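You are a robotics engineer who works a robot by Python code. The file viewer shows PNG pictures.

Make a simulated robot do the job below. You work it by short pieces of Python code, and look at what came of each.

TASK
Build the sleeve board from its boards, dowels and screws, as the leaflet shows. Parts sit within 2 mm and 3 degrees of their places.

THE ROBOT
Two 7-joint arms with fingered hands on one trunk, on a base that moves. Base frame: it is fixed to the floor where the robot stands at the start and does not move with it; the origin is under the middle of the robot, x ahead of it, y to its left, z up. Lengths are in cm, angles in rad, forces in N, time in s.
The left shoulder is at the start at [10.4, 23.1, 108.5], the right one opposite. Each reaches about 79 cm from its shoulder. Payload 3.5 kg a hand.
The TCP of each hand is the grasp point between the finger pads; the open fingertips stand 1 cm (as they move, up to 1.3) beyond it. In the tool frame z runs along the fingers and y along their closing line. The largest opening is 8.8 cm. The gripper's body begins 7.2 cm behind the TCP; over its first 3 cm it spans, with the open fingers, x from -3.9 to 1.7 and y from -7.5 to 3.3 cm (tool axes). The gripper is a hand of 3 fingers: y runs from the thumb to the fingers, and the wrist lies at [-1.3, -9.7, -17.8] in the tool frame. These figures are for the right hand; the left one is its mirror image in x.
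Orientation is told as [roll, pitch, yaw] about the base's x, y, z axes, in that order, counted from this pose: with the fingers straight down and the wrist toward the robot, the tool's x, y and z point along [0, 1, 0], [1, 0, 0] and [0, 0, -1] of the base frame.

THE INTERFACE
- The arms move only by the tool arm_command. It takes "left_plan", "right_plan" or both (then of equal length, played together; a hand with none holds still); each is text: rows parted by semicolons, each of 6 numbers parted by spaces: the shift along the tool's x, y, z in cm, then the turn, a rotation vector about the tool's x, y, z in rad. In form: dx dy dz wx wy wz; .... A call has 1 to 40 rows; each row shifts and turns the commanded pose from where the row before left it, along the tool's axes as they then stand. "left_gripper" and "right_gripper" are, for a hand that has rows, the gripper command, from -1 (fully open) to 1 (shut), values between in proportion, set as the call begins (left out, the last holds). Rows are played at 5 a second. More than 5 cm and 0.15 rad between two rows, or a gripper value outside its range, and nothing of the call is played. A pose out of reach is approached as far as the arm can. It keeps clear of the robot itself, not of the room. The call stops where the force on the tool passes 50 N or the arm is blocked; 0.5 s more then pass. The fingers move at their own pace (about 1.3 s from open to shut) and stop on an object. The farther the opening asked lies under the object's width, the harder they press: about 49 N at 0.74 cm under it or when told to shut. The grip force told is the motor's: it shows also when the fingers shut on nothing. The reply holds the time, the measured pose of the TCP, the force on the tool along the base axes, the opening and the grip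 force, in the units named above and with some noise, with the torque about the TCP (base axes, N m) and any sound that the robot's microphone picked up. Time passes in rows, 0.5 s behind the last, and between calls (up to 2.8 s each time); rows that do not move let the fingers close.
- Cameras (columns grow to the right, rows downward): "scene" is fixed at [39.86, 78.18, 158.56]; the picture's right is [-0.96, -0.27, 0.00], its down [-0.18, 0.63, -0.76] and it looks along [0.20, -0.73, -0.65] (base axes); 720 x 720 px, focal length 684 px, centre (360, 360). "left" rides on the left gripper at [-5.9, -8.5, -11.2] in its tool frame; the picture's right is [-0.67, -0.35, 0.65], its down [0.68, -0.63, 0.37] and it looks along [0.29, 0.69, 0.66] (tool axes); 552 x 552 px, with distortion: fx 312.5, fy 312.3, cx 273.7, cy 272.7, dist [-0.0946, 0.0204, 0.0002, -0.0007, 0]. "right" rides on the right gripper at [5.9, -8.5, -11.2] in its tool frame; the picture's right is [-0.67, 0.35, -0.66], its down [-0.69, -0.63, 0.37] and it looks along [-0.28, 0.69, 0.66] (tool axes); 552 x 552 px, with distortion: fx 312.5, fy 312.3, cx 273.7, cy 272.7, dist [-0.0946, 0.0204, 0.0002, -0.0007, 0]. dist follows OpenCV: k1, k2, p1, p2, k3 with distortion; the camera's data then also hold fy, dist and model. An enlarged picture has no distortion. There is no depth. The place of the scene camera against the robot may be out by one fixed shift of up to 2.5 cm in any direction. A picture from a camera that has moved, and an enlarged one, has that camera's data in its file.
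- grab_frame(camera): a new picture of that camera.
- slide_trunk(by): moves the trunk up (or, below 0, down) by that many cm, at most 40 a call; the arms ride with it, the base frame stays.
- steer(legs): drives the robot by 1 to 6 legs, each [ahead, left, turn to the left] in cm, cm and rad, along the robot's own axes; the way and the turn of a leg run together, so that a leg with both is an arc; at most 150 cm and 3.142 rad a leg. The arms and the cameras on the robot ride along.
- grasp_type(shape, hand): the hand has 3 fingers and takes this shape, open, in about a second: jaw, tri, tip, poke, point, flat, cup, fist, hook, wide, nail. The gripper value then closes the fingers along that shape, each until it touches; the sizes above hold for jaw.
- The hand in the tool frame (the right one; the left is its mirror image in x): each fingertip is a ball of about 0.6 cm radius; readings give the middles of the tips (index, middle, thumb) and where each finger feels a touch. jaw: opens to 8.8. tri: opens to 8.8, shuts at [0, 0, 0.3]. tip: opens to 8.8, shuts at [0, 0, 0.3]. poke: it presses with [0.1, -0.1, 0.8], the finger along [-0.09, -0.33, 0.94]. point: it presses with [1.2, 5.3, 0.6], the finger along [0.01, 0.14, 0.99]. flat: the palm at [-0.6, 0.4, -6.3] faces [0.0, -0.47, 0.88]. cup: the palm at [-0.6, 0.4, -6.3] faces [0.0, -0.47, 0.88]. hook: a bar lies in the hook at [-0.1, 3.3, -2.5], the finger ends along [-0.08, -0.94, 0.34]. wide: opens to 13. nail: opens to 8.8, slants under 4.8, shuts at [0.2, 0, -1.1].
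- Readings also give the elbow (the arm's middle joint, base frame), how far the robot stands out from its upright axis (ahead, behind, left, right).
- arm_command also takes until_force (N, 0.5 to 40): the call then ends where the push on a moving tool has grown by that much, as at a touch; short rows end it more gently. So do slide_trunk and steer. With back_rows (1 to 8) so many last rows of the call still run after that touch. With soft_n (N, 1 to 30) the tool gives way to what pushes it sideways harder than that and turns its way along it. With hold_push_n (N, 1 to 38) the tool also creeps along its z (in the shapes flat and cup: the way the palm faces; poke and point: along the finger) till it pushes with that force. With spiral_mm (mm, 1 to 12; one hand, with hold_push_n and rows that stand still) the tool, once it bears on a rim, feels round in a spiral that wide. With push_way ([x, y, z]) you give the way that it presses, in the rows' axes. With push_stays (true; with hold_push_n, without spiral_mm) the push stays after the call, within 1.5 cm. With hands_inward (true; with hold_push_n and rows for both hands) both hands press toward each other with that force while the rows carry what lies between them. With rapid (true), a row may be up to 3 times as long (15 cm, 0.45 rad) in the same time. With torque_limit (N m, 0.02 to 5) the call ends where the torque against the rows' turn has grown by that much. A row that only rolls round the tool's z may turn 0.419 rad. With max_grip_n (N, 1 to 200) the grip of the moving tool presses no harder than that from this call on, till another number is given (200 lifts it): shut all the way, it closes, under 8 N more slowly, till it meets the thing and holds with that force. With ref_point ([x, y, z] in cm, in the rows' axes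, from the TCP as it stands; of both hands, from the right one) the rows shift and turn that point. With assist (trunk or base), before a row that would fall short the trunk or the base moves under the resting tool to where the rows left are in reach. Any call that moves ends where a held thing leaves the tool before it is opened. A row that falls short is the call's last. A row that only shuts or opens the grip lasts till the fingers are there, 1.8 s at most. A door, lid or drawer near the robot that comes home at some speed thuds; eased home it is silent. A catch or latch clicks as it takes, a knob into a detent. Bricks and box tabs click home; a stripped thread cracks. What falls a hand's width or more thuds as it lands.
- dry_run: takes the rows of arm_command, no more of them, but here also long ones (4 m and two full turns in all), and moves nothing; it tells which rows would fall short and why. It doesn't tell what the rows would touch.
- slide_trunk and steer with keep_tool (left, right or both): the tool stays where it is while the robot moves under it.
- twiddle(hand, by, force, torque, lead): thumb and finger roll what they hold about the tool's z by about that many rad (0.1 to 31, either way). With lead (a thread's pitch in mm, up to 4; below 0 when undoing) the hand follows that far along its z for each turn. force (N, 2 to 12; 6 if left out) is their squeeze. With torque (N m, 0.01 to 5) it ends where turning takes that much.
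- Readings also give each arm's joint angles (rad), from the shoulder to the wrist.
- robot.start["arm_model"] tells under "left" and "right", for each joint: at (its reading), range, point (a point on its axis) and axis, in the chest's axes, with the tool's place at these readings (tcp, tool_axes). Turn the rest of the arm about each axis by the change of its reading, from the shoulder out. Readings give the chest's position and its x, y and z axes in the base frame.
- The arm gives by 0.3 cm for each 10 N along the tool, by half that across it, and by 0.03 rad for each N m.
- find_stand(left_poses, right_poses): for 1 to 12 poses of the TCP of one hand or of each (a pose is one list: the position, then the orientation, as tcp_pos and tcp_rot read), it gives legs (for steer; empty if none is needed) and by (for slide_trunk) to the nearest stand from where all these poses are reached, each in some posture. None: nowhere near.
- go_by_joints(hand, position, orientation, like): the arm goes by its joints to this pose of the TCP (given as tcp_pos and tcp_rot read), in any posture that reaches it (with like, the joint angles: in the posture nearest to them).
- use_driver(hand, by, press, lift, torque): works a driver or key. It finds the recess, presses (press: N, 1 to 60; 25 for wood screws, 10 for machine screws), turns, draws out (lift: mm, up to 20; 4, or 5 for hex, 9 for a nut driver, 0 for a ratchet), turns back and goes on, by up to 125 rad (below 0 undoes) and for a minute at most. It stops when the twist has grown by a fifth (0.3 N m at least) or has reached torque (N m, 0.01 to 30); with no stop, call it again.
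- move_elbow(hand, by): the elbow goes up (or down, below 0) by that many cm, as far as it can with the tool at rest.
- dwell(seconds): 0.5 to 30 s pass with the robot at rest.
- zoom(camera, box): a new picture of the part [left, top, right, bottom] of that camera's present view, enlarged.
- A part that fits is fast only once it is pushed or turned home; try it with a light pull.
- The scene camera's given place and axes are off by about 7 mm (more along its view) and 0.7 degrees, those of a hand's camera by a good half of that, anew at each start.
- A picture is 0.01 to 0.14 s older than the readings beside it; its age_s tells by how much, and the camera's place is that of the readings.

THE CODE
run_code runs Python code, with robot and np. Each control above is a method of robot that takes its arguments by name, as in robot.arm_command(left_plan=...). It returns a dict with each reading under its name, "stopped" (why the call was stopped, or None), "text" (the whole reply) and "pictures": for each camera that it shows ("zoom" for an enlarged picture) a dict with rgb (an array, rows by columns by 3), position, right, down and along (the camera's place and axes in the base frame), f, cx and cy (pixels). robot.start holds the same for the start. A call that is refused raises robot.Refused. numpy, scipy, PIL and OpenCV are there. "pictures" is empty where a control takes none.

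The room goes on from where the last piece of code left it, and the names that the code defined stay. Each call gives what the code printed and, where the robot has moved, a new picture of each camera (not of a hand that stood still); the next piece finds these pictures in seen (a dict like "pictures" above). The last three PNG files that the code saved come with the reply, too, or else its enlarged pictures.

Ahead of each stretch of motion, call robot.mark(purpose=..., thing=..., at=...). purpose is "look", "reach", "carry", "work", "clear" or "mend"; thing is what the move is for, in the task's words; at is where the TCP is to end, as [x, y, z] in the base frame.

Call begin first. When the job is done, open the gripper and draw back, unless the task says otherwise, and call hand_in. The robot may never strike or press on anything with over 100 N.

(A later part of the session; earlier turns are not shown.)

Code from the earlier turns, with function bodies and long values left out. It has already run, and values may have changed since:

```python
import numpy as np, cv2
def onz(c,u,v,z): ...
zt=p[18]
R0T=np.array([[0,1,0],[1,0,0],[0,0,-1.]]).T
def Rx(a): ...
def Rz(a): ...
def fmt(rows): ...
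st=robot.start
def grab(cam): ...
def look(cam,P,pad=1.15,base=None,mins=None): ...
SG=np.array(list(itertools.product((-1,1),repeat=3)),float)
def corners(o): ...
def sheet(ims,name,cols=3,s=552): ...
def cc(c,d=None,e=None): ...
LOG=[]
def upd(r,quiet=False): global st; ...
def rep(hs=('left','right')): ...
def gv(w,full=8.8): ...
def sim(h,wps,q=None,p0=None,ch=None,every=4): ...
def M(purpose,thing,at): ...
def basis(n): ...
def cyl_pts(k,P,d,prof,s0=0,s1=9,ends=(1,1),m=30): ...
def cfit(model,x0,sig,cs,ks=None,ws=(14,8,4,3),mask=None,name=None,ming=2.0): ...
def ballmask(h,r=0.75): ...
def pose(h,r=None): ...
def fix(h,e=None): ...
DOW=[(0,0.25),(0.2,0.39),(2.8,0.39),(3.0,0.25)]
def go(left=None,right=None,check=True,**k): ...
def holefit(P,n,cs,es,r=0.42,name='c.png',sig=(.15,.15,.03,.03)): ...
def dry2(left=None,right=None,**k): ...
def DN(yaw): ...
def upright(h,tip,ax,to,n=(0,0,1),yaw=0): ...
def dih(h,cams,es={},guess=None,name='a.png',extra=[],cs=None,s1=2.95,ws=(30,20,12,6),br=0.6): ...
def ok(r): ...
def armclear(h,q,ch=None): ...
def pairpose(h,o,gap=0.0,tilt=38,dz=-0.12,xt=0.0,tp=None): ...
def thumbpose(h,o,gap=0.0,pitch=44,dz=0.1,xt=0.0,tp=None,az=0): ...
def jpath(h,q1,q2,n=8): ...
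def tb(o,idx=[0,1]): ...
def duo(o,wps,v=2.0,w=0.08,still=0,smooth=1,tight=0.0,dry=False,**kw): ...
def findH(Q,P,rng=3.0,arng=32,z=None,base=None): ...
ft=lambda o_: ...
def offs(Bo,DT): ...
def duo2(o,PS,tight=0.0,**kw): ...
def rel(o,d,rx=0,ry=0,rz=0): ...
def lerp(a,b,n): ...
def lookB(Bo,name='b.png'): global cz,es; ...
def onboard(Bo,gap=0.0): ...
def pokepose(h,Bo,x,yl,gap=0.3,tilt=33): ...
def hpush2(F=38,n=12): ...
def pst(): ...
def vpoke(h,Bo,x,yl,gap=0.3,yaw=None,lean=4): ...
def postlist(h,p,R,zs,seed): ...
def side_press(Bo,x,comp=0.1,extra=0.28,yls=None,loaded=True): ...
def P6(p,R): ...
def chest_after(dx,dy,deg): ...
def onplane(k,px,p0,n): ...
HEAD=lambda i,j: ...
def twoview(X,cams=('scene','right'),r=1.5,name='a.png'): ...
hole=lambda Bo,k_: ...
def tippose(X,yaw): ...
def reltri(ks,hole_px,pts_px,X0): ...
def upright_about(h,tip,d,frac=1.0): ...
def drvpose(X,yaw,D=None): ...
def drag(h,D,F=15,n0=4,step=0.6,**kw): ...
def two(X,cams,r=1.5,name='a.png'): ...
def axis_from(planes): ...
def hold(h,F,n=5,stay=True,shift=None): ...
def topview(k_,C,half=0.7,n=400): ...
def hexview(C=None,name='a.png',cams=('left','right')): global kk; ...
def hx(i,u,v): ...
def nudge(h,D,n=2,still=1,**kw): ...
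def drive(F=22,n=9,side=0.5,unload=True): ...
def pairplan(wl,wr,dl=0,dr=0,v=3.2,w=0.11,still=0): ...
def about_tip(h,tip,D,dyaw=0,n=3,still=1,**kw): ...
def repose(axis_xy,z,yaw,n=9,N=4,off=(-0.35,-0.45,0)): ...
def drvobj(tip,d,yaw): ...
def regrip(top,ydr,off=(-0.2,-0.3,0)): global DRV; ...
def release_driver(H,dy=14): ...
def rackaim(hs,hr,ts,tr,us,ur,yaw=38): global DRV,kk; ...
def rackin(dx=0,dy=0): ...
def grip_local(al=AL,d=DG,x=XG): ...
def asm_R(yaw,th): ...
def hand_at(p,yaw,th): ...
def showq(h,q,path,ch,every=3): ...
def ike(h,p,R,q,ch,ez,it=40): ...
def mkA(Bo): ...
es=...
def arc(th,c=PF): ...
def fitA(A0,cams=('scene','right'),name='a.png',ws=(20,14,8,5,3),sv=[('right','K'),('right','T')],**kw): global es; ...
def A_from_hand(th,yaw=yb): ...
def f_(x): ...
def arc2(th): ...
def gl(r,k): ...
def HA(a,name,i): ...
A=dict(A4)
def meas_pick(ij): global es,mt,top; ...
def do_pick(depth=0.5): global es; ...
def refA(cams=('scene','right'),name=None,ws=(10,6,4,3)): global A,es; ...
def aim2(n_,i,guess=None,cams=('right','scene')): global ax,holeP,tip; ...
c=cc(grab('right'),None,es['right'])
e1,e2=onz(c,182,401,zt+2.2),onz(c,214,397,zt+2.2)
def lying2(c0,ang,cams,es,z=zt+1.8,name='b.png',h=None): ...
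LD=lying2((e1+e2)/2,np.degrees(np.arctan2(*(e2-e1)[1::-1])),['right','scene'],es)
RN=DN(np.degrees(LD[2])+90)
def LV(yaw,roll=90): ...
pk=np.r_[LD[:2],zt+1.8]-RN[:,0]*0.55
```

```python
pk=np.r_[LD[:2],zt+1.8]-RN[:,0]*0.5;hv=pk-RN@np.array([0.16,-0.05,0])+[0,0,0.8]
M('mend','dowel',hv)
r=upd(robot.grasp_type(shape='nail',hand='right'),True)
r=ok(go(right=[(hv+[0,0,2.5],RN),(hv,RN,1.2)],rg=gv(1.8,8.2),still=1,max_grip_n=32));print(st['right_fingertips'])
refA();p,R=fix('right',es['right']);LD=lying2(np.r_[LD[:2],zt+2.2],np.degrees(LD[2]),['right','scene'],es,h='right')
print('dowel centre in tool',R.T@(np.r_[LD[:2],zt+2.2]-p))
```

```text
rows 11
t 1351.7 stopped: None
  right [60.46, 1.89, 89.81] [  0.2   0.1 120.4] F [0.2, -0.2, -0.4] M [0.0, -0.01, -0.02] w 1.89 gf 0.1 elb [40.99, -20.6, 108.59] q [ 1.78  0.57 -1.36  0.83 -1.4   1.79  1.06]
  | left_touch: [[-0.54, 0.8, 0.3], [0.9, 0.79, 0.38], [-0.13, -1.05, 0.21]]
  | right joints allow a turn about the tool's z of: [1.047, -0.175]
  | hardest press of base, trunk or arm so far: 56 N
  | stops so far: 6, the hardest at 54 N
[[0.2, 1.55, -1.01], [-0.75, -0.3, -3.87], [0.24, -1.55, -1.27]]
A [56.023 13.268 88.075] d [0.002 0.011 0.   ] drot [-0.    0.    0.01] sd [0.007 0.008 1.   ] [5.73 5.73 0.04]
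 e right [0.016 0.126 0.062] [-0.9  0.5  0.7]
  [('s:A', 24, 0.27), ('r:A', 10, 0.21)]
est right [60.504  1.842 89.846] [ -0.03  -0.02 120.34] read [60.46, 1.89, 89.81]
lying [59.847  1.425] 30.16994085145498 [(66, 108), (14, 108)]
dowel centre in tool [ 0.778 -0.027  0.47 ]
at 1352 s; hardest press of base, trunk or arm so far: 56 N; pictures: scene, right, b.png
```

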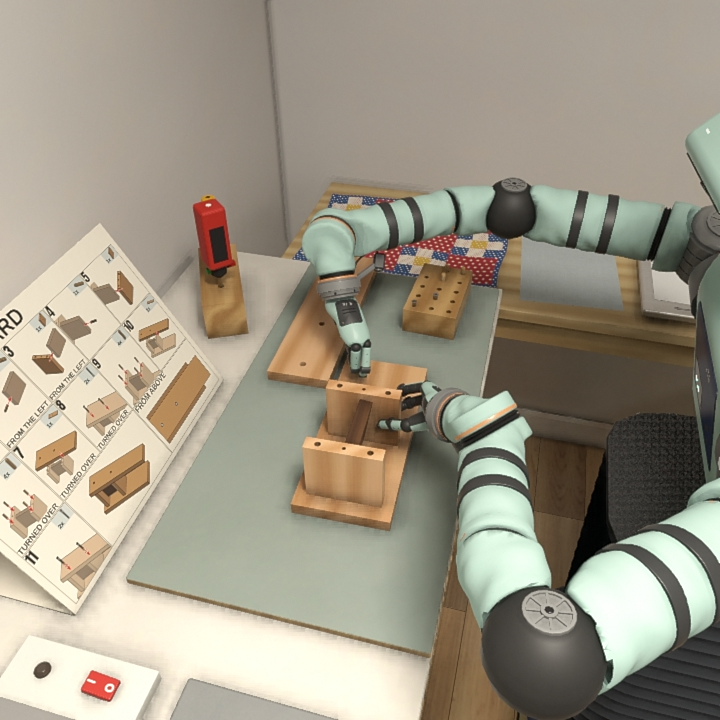

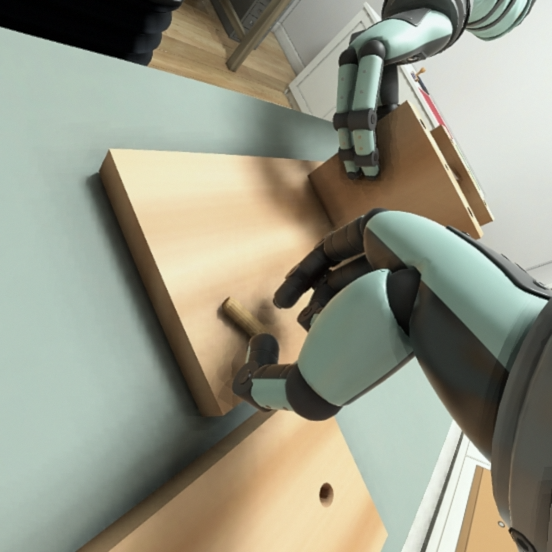

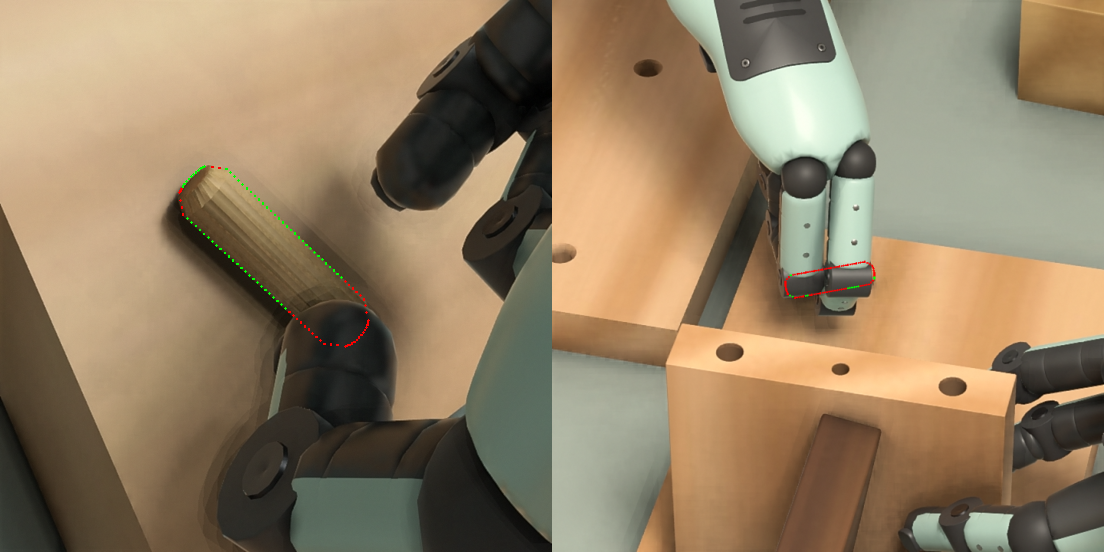

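```python
M('mend','dowel',pose('right')[0]-[0,0,1.35])
r=ok(upd(robot.arm_command(right_plan=fmt([[0,0,0.45,0,0,0]]*2+[[0,0,0.15,0,0,0]]*5),until_force=2.5),True));rep(('right',))
r=ok(upd(robot.arm_command(right_plan=fmt([np.zeros(6)]*7),right_gripper=1.0,max_grip_n=5,hold_push_n=3),True));rep(('right',));print(st['right_fingertips'])
t=st['right_touch'];assert t[0] and t[2] and t[0][1]-t[2][1]>0.5
M('carry','dowel',pose('right')[0]+[0,0,3.2])
r=ok(upd(robot.arm_command(right_plan=fmt([[0,0,-0.8,0,0,0]]*4)),True));rep(('right',));print(st['right_fingertips'])
refA();p,R=fix('right',es['right'])
tip,ax,_=dih('right',('right','scene'),es,guess=(p+R@np.array([2.25,-0.1,-0.85]),-R[:,0]),name='b.png')
```

```text
t 1353.5 stopped: stopped in row 7 (right hand): the force on the tool changed by as much as was asked; the commanded pose now lies on the row's line, as far along as the tool got
  right [60.43, 1.83, 88.48] [  0.2   0.  120.4] F [0.5, 0.3, 0.8] M [-0.01, -0.01, -0.06] w 2.03 gf 0.1 elb [40.78, -20.3, 108.15] q [ 1.76  0.56 -1.36  0.82 -1.4   1.77  1.06]
  | left_touch: [[-0.53, 0.83, 0.31], [0.86, 0.87, 0.35], [-0.08, -1.01, 0.25]]
  | right_touch: [[0.53, 1.31, -0.39], -, -]
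  | right joints allow a turn about the tool's z of: [1.047, -0.175]
  | hardest press of base, trunk or arm so far: 56 N
  | stops so far: 6, the hardest at 54 N
  | stopped in row 7 (right hand): the force on the tool changed by as much as was asked; the commanded pose now lies on the row's line, as far along as the tool got
t 1356.8 stopped: None
  right [60.42, 1.77, 88.53] [  0.2   0.  120.4] F [-0.4, -1.0, 2.4] M [-0.03, -0.02, 0.02] w 0.29 gf 4.9 elb [40.78, -20.3, 108.15] q [ 1.76  0.56 -1.36  0.82 -1.4   1.77  1.06]
  | left_touch: [[-0.44, 0.84, 0.25], [0.96, 0.81, 0.31], [-0.07, -1.04, 0.14]]
  | right_touch: [[0.29, 0.22, -0.94], -, [0.14, -0.6, -1.04]]
  | right joints allow a turn about the tool's z of: [1.047, -0.175]
  | hardest press of base, trunk or arm so far: 56 N
  | stops so far: 6, the hardest at 54 N
[[0.21, 0.39, -1.1], [-0.7, -0.21, -4.91], [0.19, -0.98, -1.22]]
t 1358.1 stopped: None
  right [60.39, 1.67, 91.63] [  0.2   0.1 120.4] F [0.0, -0.5, -0.5] M [-0.01, -0.03, 0.01] w 0.26 gf 5.0 elb [40.74, -20.29, 110.11] q [ 1.81  0.58 -1.36  0.83 -1.4   1.82  1.06]
  | left_touch: [[-0.54, 0.8, 0.28], [0.99, 0.75, 0.33], [-0.09, -0.99, 0.22]]
  | right_touch: [[0.22, 0.2, -0.75], -, [0.14, -0.48, -0.89]]
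  | right joints allow a turn about the tool's z of: [1.047, -0.175]
  | hardest press of base, trunk or arm so far: 56 N
  | stops so far: 6, the hardest at 54 N
[[0.32, 0.6, -1.06], [-0.7, -0.21, -4.91], [0.19, -0.98, -1.22]]
A [56.072 13.31  88.075] d [ 0.049  0.043 -0.   ] drot [0.   0.   0.05] sd [0.007 0.008 1.   ] [5.73 5.73 0.04]
 e right [0.041 0.06  0.007] [-0.3  1.2  0.6]
  [('s:A', 24, 0.26), ('r:A', 9, 0.2)]
est right [60.515  1.8   91.665] [ -0.02   0.02 120.38] read [60.39, 1.67, 91.63]
dowel tip [58.75   0.834 92.328] axis [ 0.941  0.336 -0.038] [(13, 108), (22, 108)] in tool [ 2.012  0.058 -0.664] [-0.982 -0.186  0.038]
at 1358 s; hardest press of base, trunk or arm so far: 56 N; pictures: scene, right, b.png
```

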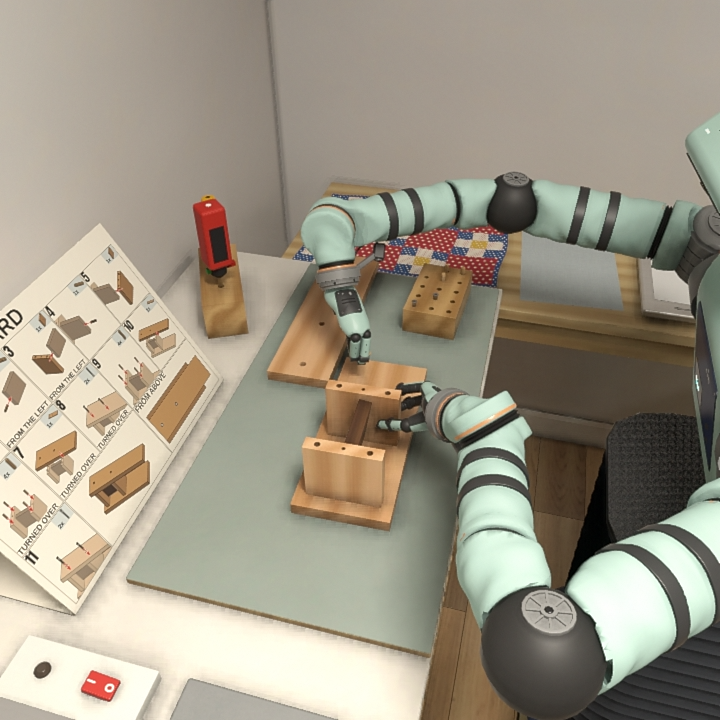

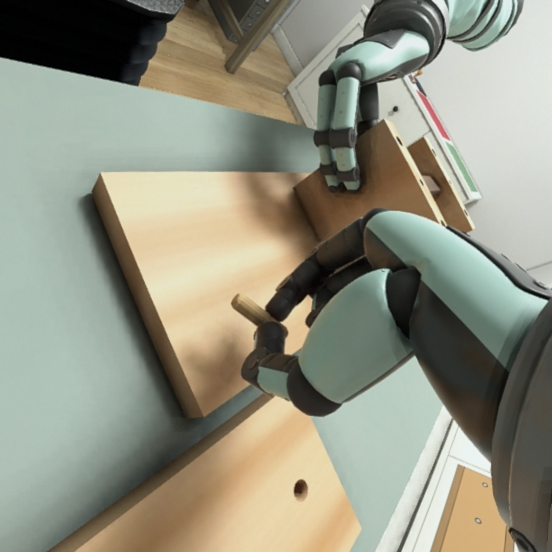

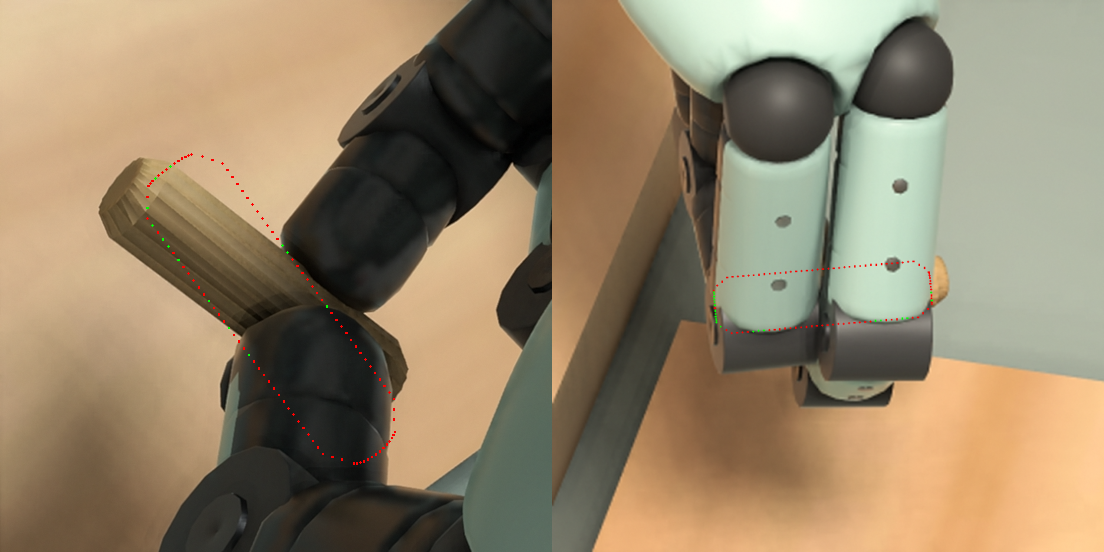

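```python
p,R0=pose('right');R=LV(170,-90);tt=np.array([2.3,-0.25,-0.7]);hp=HA(A,'P',1);pt=hp+[0,0,1.0]-R@tt
wp=[(p+[0,0.5,3],R0,2),(pt+[0,-5,1.5],R),(pt+[0,-1.5,0.6],R,2),(pt,R,1.0)]
print(pt,dry2(right=wp)[:30]);M('carry','dowel',pt)
r=ok(go(right=wp,still=1,w=0.11));assert not r['stopped']
refA(name='a.png');p,R=pose('right');aim2('P',1,guess=(p+R@tt,-R[:,0]))
```

```text
[ 59.199  15.459 101.275] every row is in reach
right fi
rows 24
t 1363.1 stopped: None
  right [59.13, 15.47, 101.21] [-89.8   0.  169.8] F [0.9, -0.2, -0.3] M [0.04, -0.02, 0.02] w 0.04 gf 5.1 elb [40.25, -18.26, 100.53] q [ 1.51  0.41 -0.79  0.84 -1.04  1.7  -0.38]
  | left_touch: [[-0.41, 0.83, 0.31], [1.11, 0.86, 0.27], [0.1, -1.02, 0.26]]
  | right_touch: [[0.12, 0.1, -0.57], -, [0.14, -0.6, -0.64]]
  | right joints allow a turn about the tool's z of: [4.363, -2.618]
  | hardest press of base, trunk or arm so far: 56 N
  | stops so far: 6, the hardest at 54 N
A [56.191 13.327 88.075] d [0.119 0.017 0.   ] drot [ 0.   -0.    0.43] sd [0.01  0.008 1.   ] [5.73 5.73 0.05]
 e right [-0.104 -0.018 -0.088] [ 1.8  0.2 -3.4]
  [('s:A', 24, 0.47), ('r:A', 12, 0.32)]
est right [ 59.081  15.309 101.224] [-89.94   0.08 169.95] read [59.13, 15.47, 101.21]
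dowel tip [59.286 15.405 98.886] axis [-0.006 -0.334  0.943] [(41, 108), (79, 108)] in tool [ 2.338 -0.182  0.132] [-0.942 -0.054 -0.331]
hole [59.451 14.816 97.975  0.407] [(0, 48), (38, 48)]
off [-0.146  0.637  0.911] [-0.165  0.589  0.911]
at 1363 s; hardest press of base, trunk or arm so far: 56 N; pictures: scene, right, a.png, b.png, c.png
```

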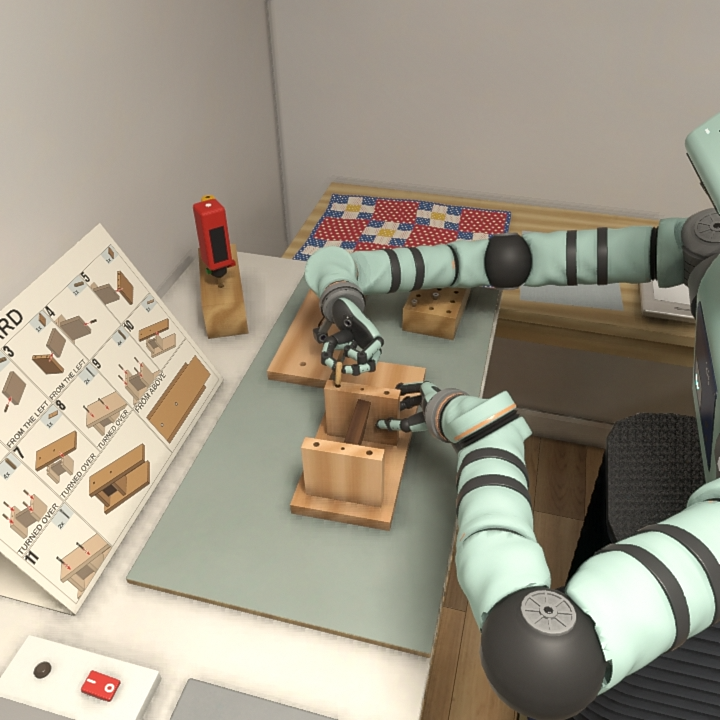

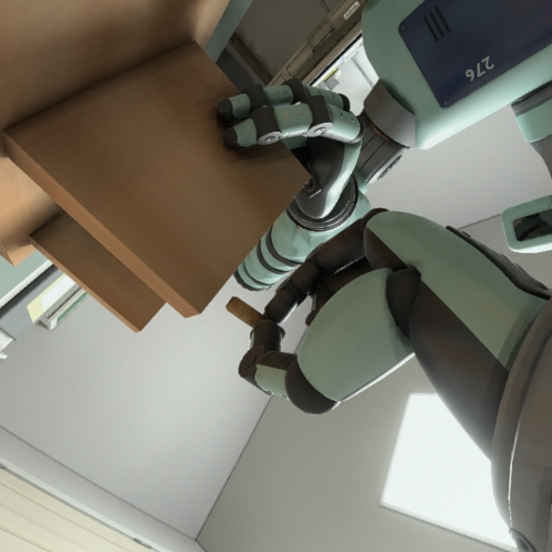

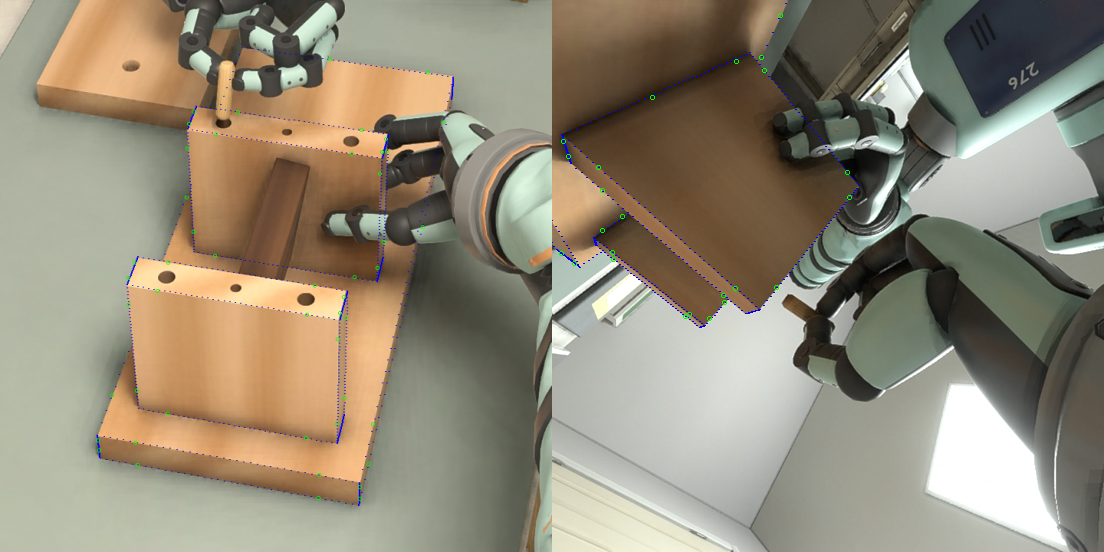

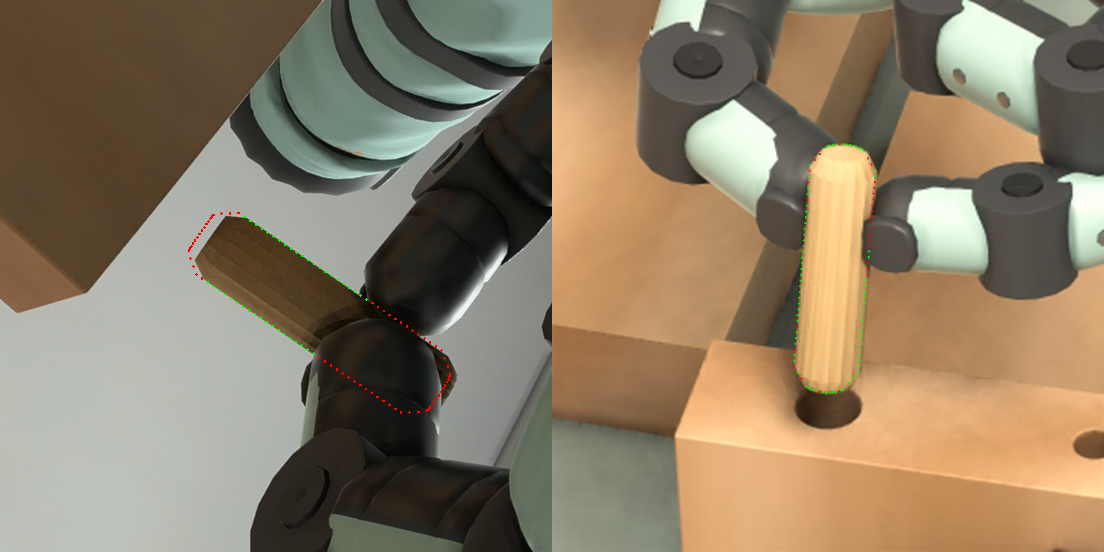

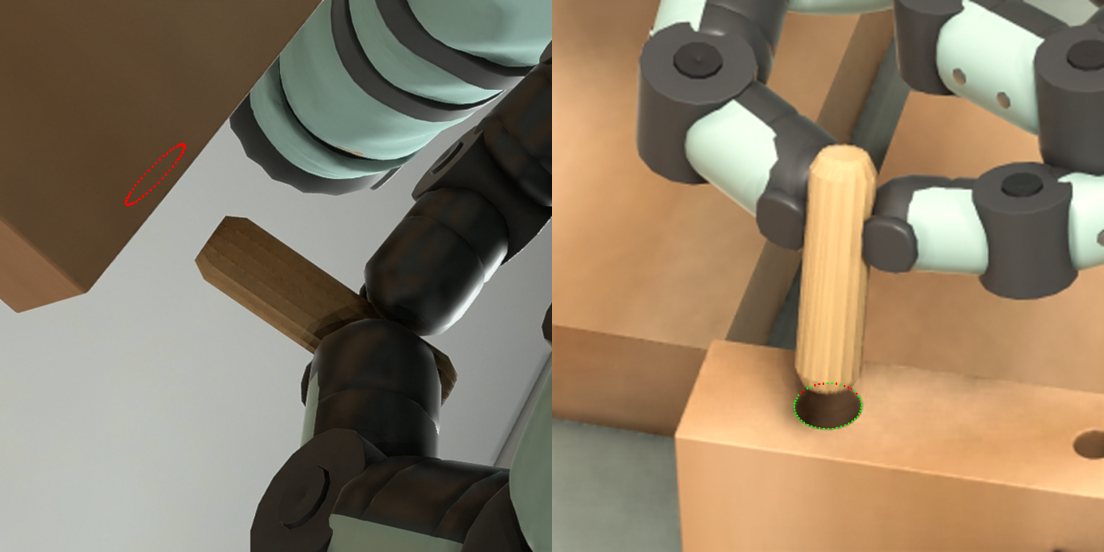

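```python
def dih2(guess,cams=('right','scene'),extra=[],name='b.png',ss=(-0.3,-0.15,0,0.15,0.3)):
    tip0,d=guess;h='right';u,v,_=basis(d);cs=[look(c,[tip0+d*a+s*0.6 for s in SG for a in (0,3)]+list(extra),mins=50) for c in cams];ks=[cc(c,None,es.get(c['cam'])) for c in cs]
    md=lambda k,x:cyl_pts(k,x[:3],d+x[3]*u+x[4]*v,DOW,0.05,2.95,(1,1),m=40);bm=ballmask(h,0.62);best=None
    ry=ks[-1]['position']-tip0;ry/=np.linalg.norm(ry)
    for s in ss:
        x,info,ims=cfit(md,np.r_[tip0+s*ry,0,0],[.3,.3,.3,.15,.15],cs,ks,ws=(12,8,5,3),mask=lambda i,k,X:bm(k,X));sc=sum(i[0] for i in info)
        if best is None or sc>best[0]: best=(sc,x,info,ims)
    sc,x,info,ims=best;sheet(ims,name,3);dd=d+x[3]*u+x[4]*v;dd/=np.linalg.norm(dd);p,R=pose(h)
    print('dowel tip',x[:3],'axis',dd,info,'in tool',R.T@(x[:3]-p),R.T@dd);return x[:3],dd
tip,ax=dih2((tip,ax),extra=[holeP]);print(tip-holeP)
```

```text
dowel tip [59.284 15.405 98.888] axis [-0.005 -0.332  0.943] [(42, 108), (75, 108)] in tool [ 2.336 -0.18   0.132] [-0.943 -0.054 -0.329]
[-0.158  0.613  0.913]
at 1363 s; hardest press of base, trunk or arm so far: 56 N; pictures: b.png
```

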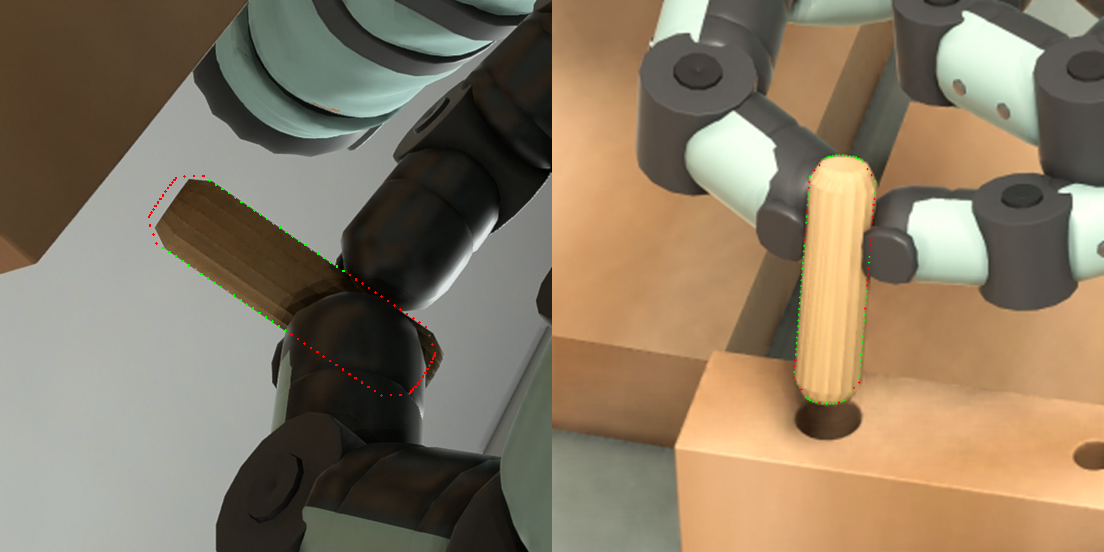

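```python
A=fitA(A,cams=('scene','left','right'),sv=[('left','K')],ws=(10,6,4,3));print(corners(A)[:8,2]-zt)
holeP=HA(A,'P',1);fix('right',es['right'])
tip,ax=dih2((tip,ax),extra=[holeP]);hf=holefit(holeP,A['R'][:,2]*-1,[look('scene',[holeP+s*1.5 for s in SG])],es,sig=(.1,.1,.01,.03),name=None);print(holeP,hf,tip-holeP)
```

```text
A [56.147 13.357 88.124] d [-0.044  0.03   0.049] drot [-0.09  0.44 -0.06] sd [0.011 0.024 0.024] [0.04 0.06 0.04]
 e left [ 0.003 -0.071  0.087] [ 0.6 -1.3  1.9]
 e right [-0.095  0.019 -0.035] [-0.  -0.3 -0.2]
  [('s:A', 24, 0.2), ('l:A', 8, 0.21), ('r:A', 11, 0.13), ('l:K', 9, 0.24)]
yaw 2.4 roll 179.6 pitch -0.1 lowest -0.02
[ 1.818  0.018  1.779 -0.021  1.919  0.119  1.88   0.08 ]
est right [ 59.1    15.366 101.276] [-89.83  -0.1  169.91] read [59.13, 15.47, 101.21]
dowel tip [59.223 15.58  99.07 ] axis [-0.009 -0.315  0.949] [(47, 108), (68, 108)] in tool [ 2.205 -0.087  0.238] [-0.948 -0.045 -0.315]
hole [59.451 14.835 97.997  0.4  ] [(40, 48)]
[59.466 14.811 97.997] [59.451 14.835 97.997] [-0.243  0.769  1.073]
at 1363 s; hardest press of base, trunk or arm so far: 56 N; pictures: a.png, b.png
```

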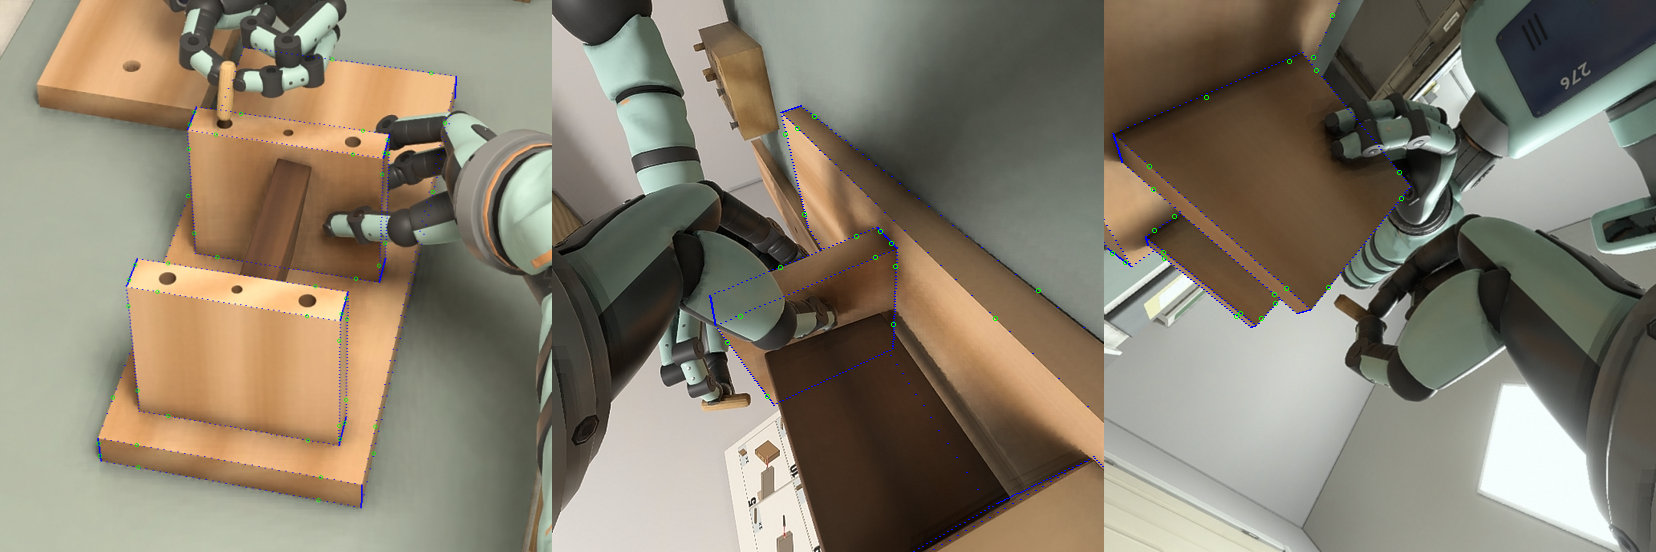

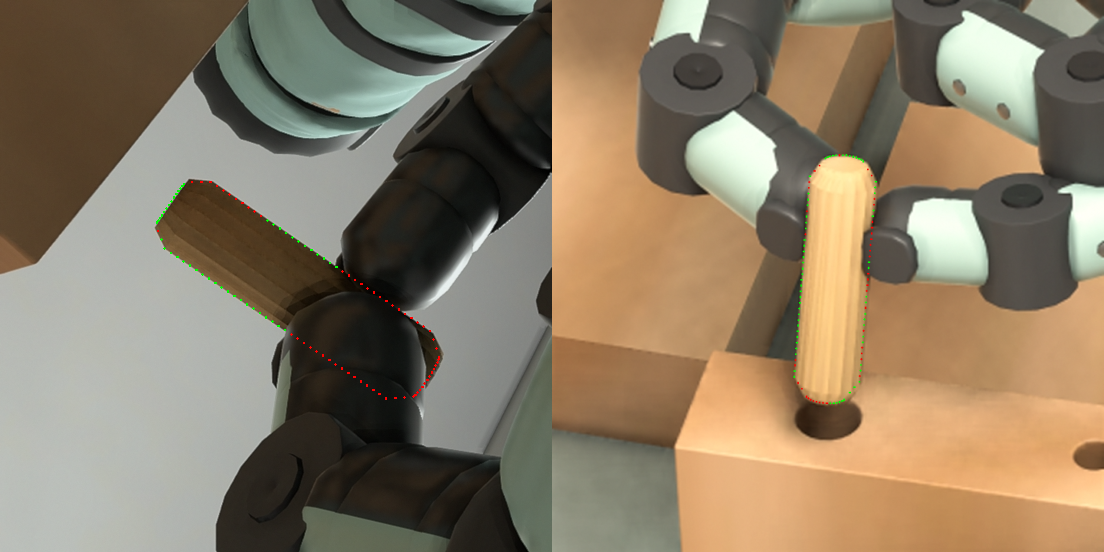

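```python
def refA3(name=None,cams=('scene','left','right')):
    global A
    A=fitA(A,cams=cams,sv=[('left','K')],ws=(10,6,4,3),name=name)
def aim3(n_,i,guess,cams=('right','left','scene'),ss=(-0.15,0,0.15)):
    global holeP,tip,ax
    holeP=HA(A,n_,i);fix('right',es['right']);tip,ax=dih2(guess,cams,extra=[holeP],ss=ss)
    hf=holefit(holeP,-A['R'][:,2],[look('scene',[holeP+s*1.5 for s in SG])],es,sig=(.1,.1,.01,.03),name=None);holeP=(holeP+hf)/2;print('off',tip-holeP)
def settle3(n_,i,cams=('right','left','scene')):
    p1,R1=upright('right',tip,ax,holeP+[0,0,0.3]);M('carry','dowel',p1)
    r=ok(go(right=[(p1,R1,0.5)],w=0.08,still=1,smooth=0,quiet=True));assert not r['stopped']
    refA3();aim3(n_,i,(holeP+[0,0,0.3],np.array([0,0,1.])),cams)
aim3('P',1,(tip,ax))
settle3('P',1)
```

```text
est right [ 59.1    15.366 101.276] [-89.83  -0.1  169.91] read [59.13, 15.47, 101.21]
dowel tip [59.232 15.554 99.052] axis [-0.011 -0.307  0.952] [(45, 108), (58, 108), (69, 108)] in tool [ 2.223 -0.101  0.214] [-0.951 -0.041 -0.306]
hole [59.451 14.834 97.997  0.401] [(40, 48)]
off [-0.226  0.731  1.055]
A [56.152 13.379 88.114] d [ 0.005  0.021 -0.01 ] drot [-0.   -0.11  0.05] sd [0.011 0.024 0.024] [0.04 0.06 0.04]
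 e left [ 0.015 -0.079  0.085] [ 0.5 -1.1  1.6]
 e right [ 0.094 -0.023 -0.032] [-0.6  0.4  0.6]
  [('s:A', 24, 0.21), ('l:A', 8, 0.14), ('r:A', 10, 0.21), ('l:K', 9, 0.29)]
yaw 2.5 roll 179.7 pitch -0.1 lowest -0.02
est right [ 59.402  15.392 100.443] [-72.17   2.63 170.49] read [59.34, 15.39, 100.31]
dowel tip [59.493 14.96  98.281] axis [-0.    -0.025  1.   ] [(34, 108), (35, 108), (57, 108)] in tool [ 2.189 -0.062  0.273] [-0.943 -0.05  -0.329]
hole [59.438 14.852 97.993  0.405] [(38, 48)]
off [0.049 0.116 0.288]
at 1364 s; hardest press of base, trunk or arm so far: 56 N; pictures: scene, right, b.png
```

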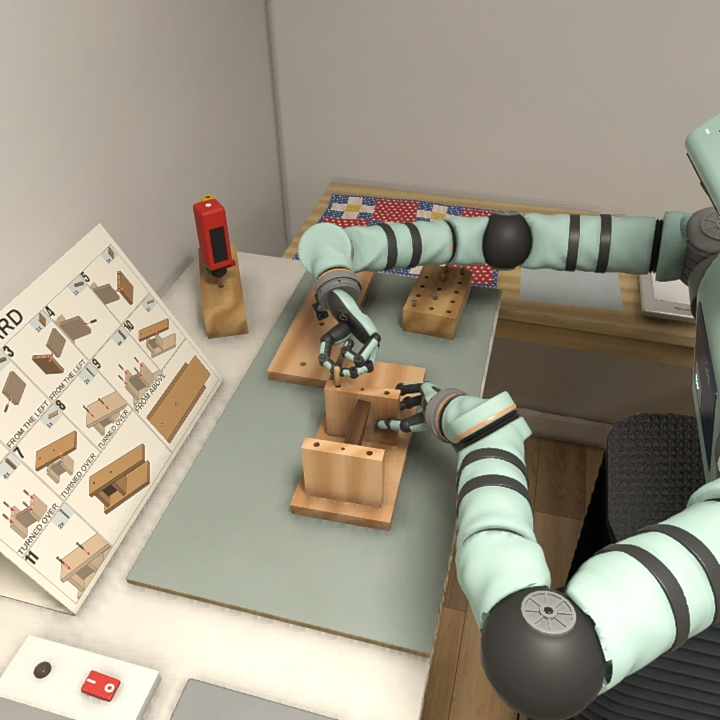

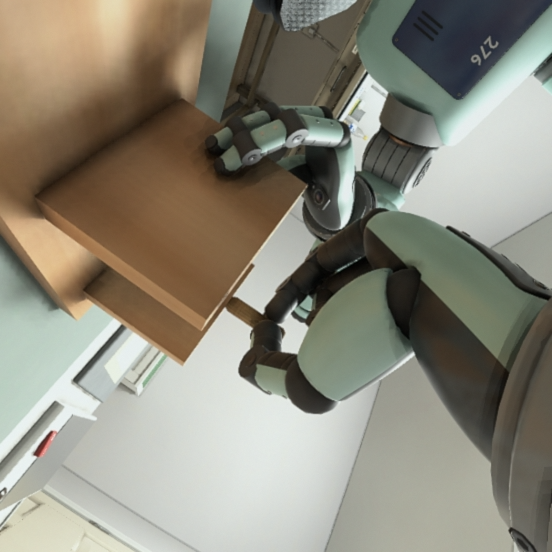

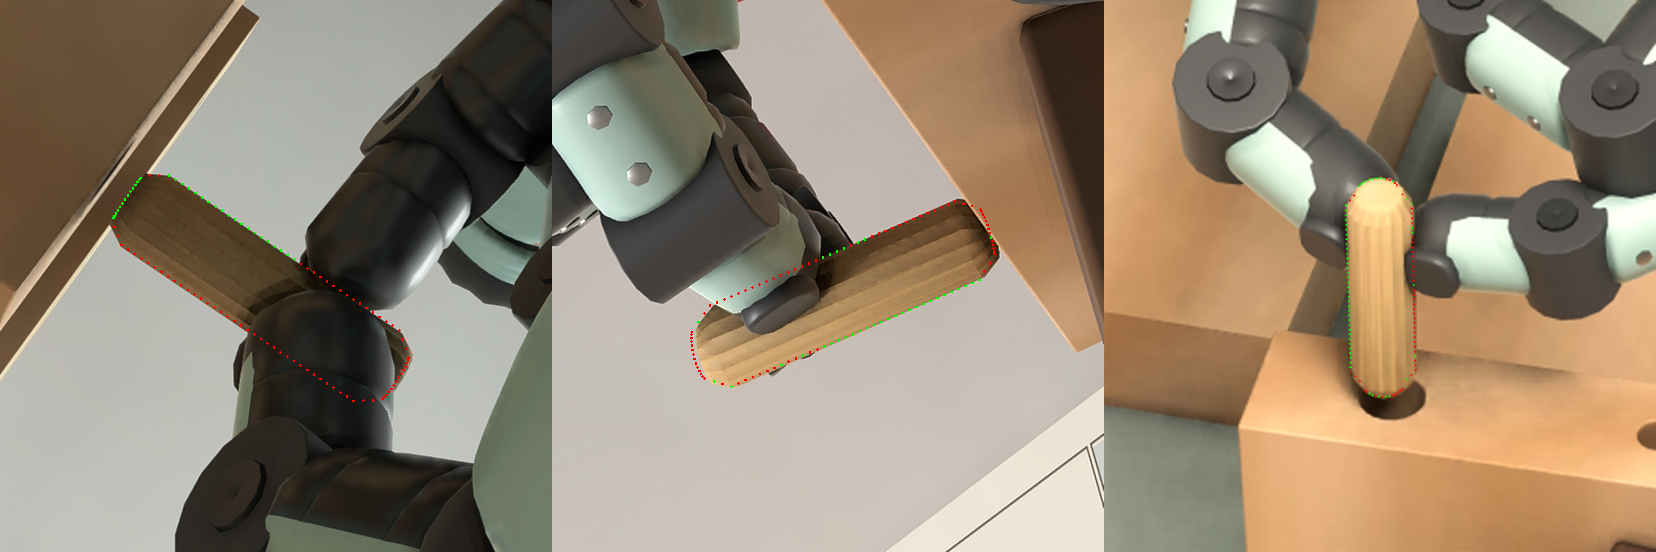

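```python
def seat3(off=None,depth=0.55):
    off=tip-holeP if off is None else np.array(off);p,R=pose('right');z0=st['right_tcp_pos'][2];M('work','dowel',p-[0,0,off[2]+depth])
    if np.linalg.norm(off[:2])>0.25 or ax[2]<0.997: raise RuntimeError('not aligned')
    rows=[np.r_[R.T@np.array([-off[0],-off[1],-0.05]),0,0,0]]+[np.r_[R.T@np.array([0,0,-0.1]),0,0,0]]*int((off[2]+depth)/0.1)
    r=ok(upd(robot.arm_command(right_plan=fmt(rows),until_force=2.5),True));d=z0-st['right_tcp_pos'][2]-off[2];print('in by %.2f'%d,st['right_contact_force'],r['stopped'],st.get('right_touch'));return d
seat3([0.07,0.11,0.29])
two(holeP+[0,0,1.2],['scene','right','left'],2.0,name='b.png');
```

```text
in by 0.18 [-0.4, 0.2, 0.3] stopped in row 9 (right hand): the force on the tool changed by as much as was asked; the commanded pose now lies on the row's line, as far along as the tool got [[0.05, 0.17, -0.61], None, [-0.1, -0.54, -0.63]]
at 1367 s; hardest press of base, trunk or arm so far: 56 N; pictures: scene, right, b.png
```

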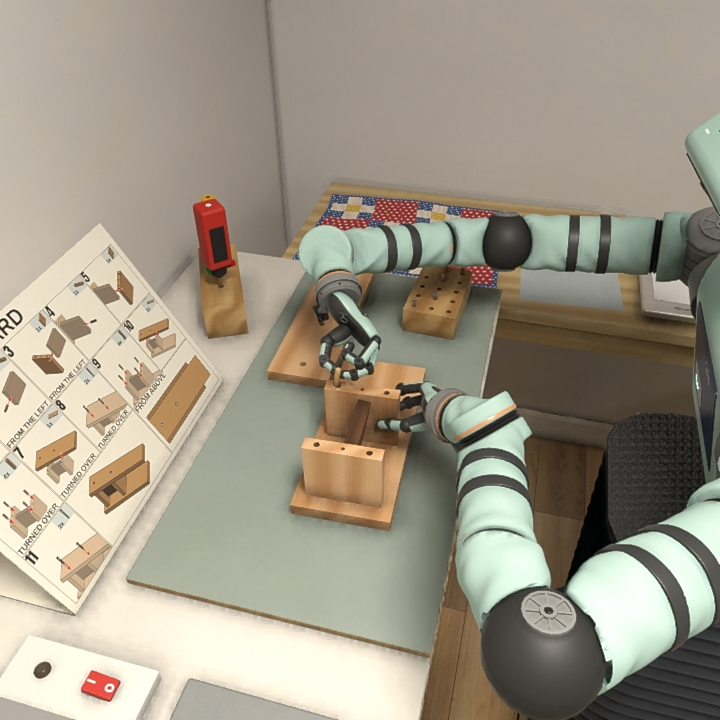

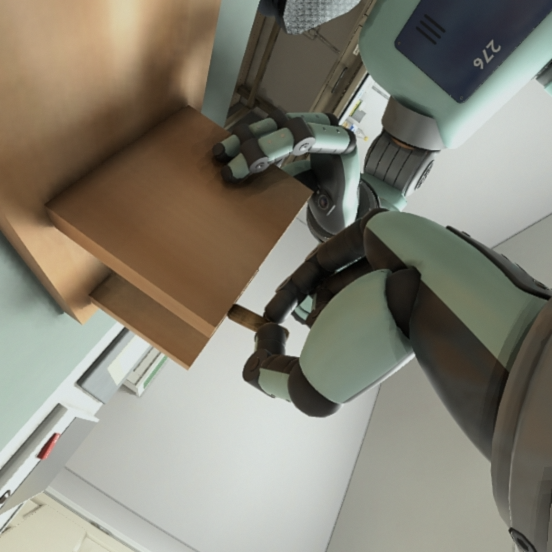

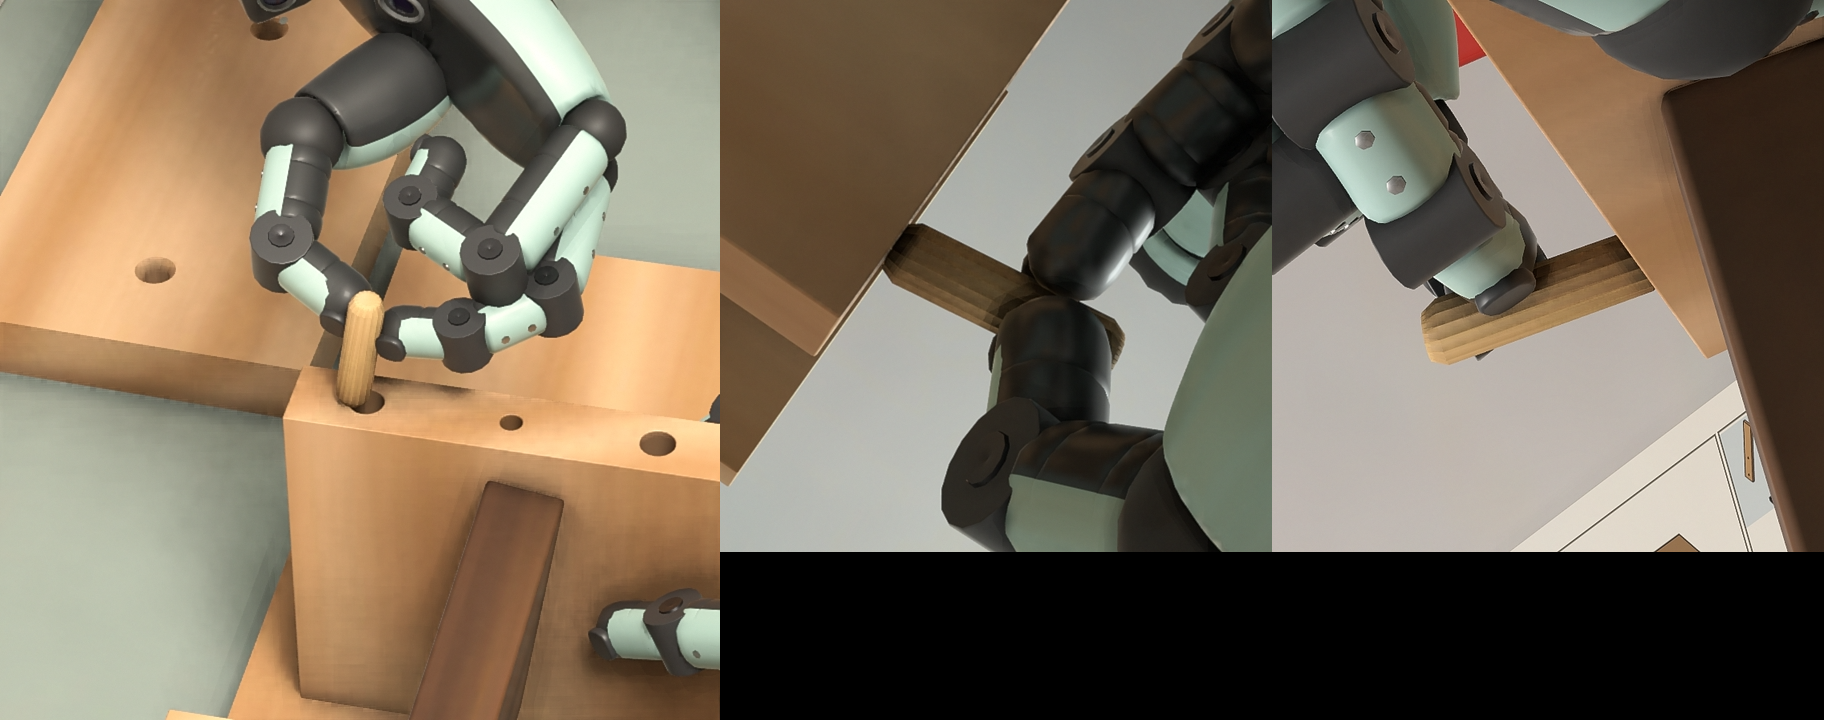

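```python
refA3();aim3('P',1,(holeP+[0.25,0.05,0.05],np.array([-0.08,0,1.])),ss=(-0.3,-0.15,0,0.15));print(st['right_fingertips'])
```

```text
A [56.152 13.375 88.112] d [ 0.    -0.004 -0.002] drot [-0.01  0.01 -0.01] sd [0.011 0.024 0.024] [0.04 0.06 0.04]
 e left [ 0.007 -0.085  0.09 ] [ 0.4 -1.1  1.6]
 e right [ 0.015  0.067 -0.023] [-0.9  0.1  0.5]
  [('s:A', 24, 0.21), ('l:A', 8, 0.16), ('r:A', 8, 0.14), ('l:K', 9, 0.3)]
yaw 2.4 roll 179.7 pitch -0.1 lowest -0.03
est right [59.383 15.244 99.921] [-72.23   2.64 170.41] read [59.38, 15.28, 99.84]
dowel tip [59.766 14.873 97.992] axis [-0.14  -0.028  0.99 ] [(29, 108), (57, 108), (42, 108)] in tool [ 1.946 -0.35   0.306] [-0.932  0.087 -0.352]
hole [59.432 14.861 97.989  0.398] [(41, 48)]
off [0.323 0.026 0.003]
[[0.32, 0.44, -1.05], [-0.7, -0.21, -4.91], [0.05, -0.98, -1.26]]
at 1367 s; hardest press of base, trunk or arm so far: 56 N; pictures: b.png
```

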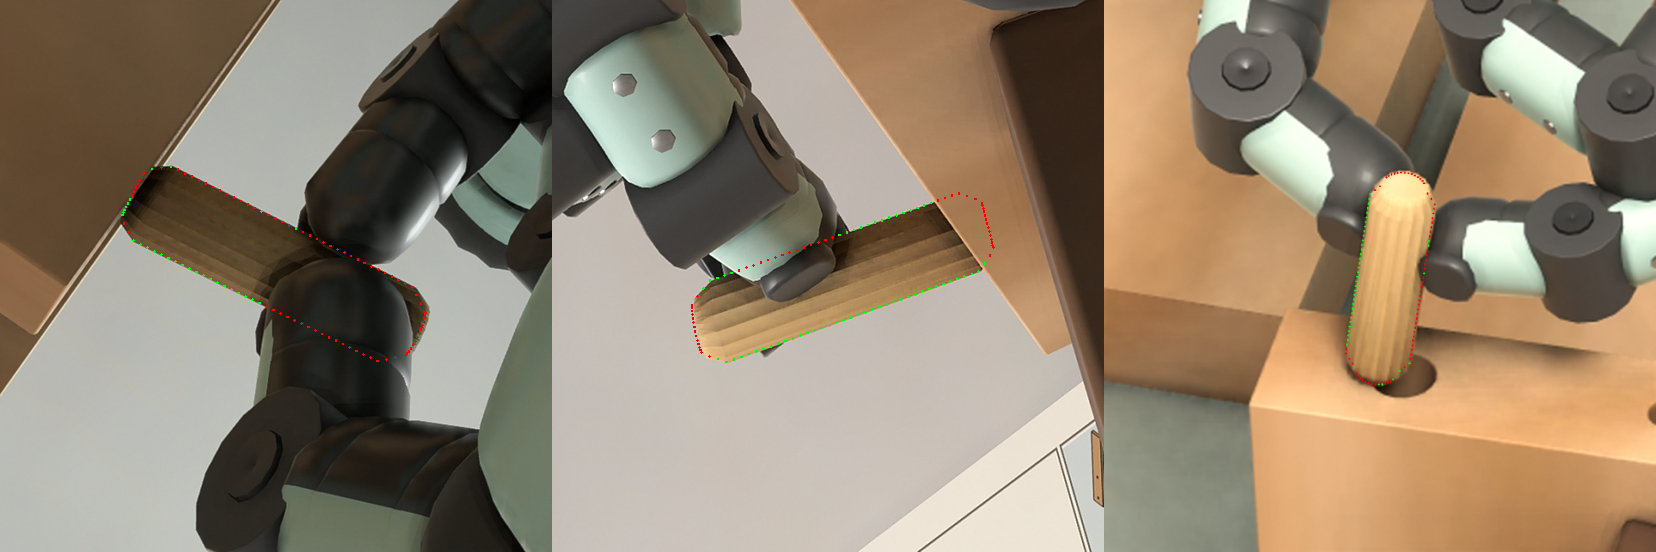

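```python
p,R=pose('right');p1,R1=upright('right',tip,ax,holeP+[0,0,0.2]);M('mend','dowel',p1)
r=ok(go(right=[(p+[0,0,0.25],R,0.3),(p1,R1,0.4)],w=0.08,still=1,smooth=0,quiet=True));assert not r['stopped']
refA3();aim3('P',1,(holeP+[0,0,0.2],np.array([0,0,1.])));print(st['right_fingertips'],st['right_touch'])
```

```text
A [56.152 13.383 88.116] d [0.    0.008 0.004] drot [0.01 0.02 0.01] sd [0.01  0.024 0.024] [0.04 0.06 0.04]
 e left [ 0.013 -0.07   0.093] [ 0.8 -1.3  1.6]
 e right [-0.003  0.006  0.009] [-0.1 -0.3  0.3]
  [('s:A', 24, 0.21), ('l:A', 8, 0.19), ('r:A', 9, 0.1), ('l:K', 9, 0.3)]
yaw 2.5 roll 179.6 pitch -0.1 lowest -0.02
est right [ 59.324  15.2   100.185] [-69.49  -5.21 170.35] read [59.28, 15.25, 100.12]
dowel tip [59.35  14.82  98.154] axis [ 0.06  -0.012  0.998] [(16, 108), (37, 108), (25, 108)] in tool [ 2.016 -0.274  0.36 ] [-0.936  0.03  -0.352]
hole [59.436 14.849 97.993  0.409] [(35, 48)]
off [-0.096 -0.024  0.161]
[[0.32, 0.44, -1.05], [-0.7, -0.21, -4.91], [0.21, -1.06, -1.11]] [[0.04, 0.05, -0.72], None, [-0.08, -0.61, -0.45]]
at 1368 s; hardest press of base, trunk or arm so far: 56 N; pictures: scene, right, b.png
```

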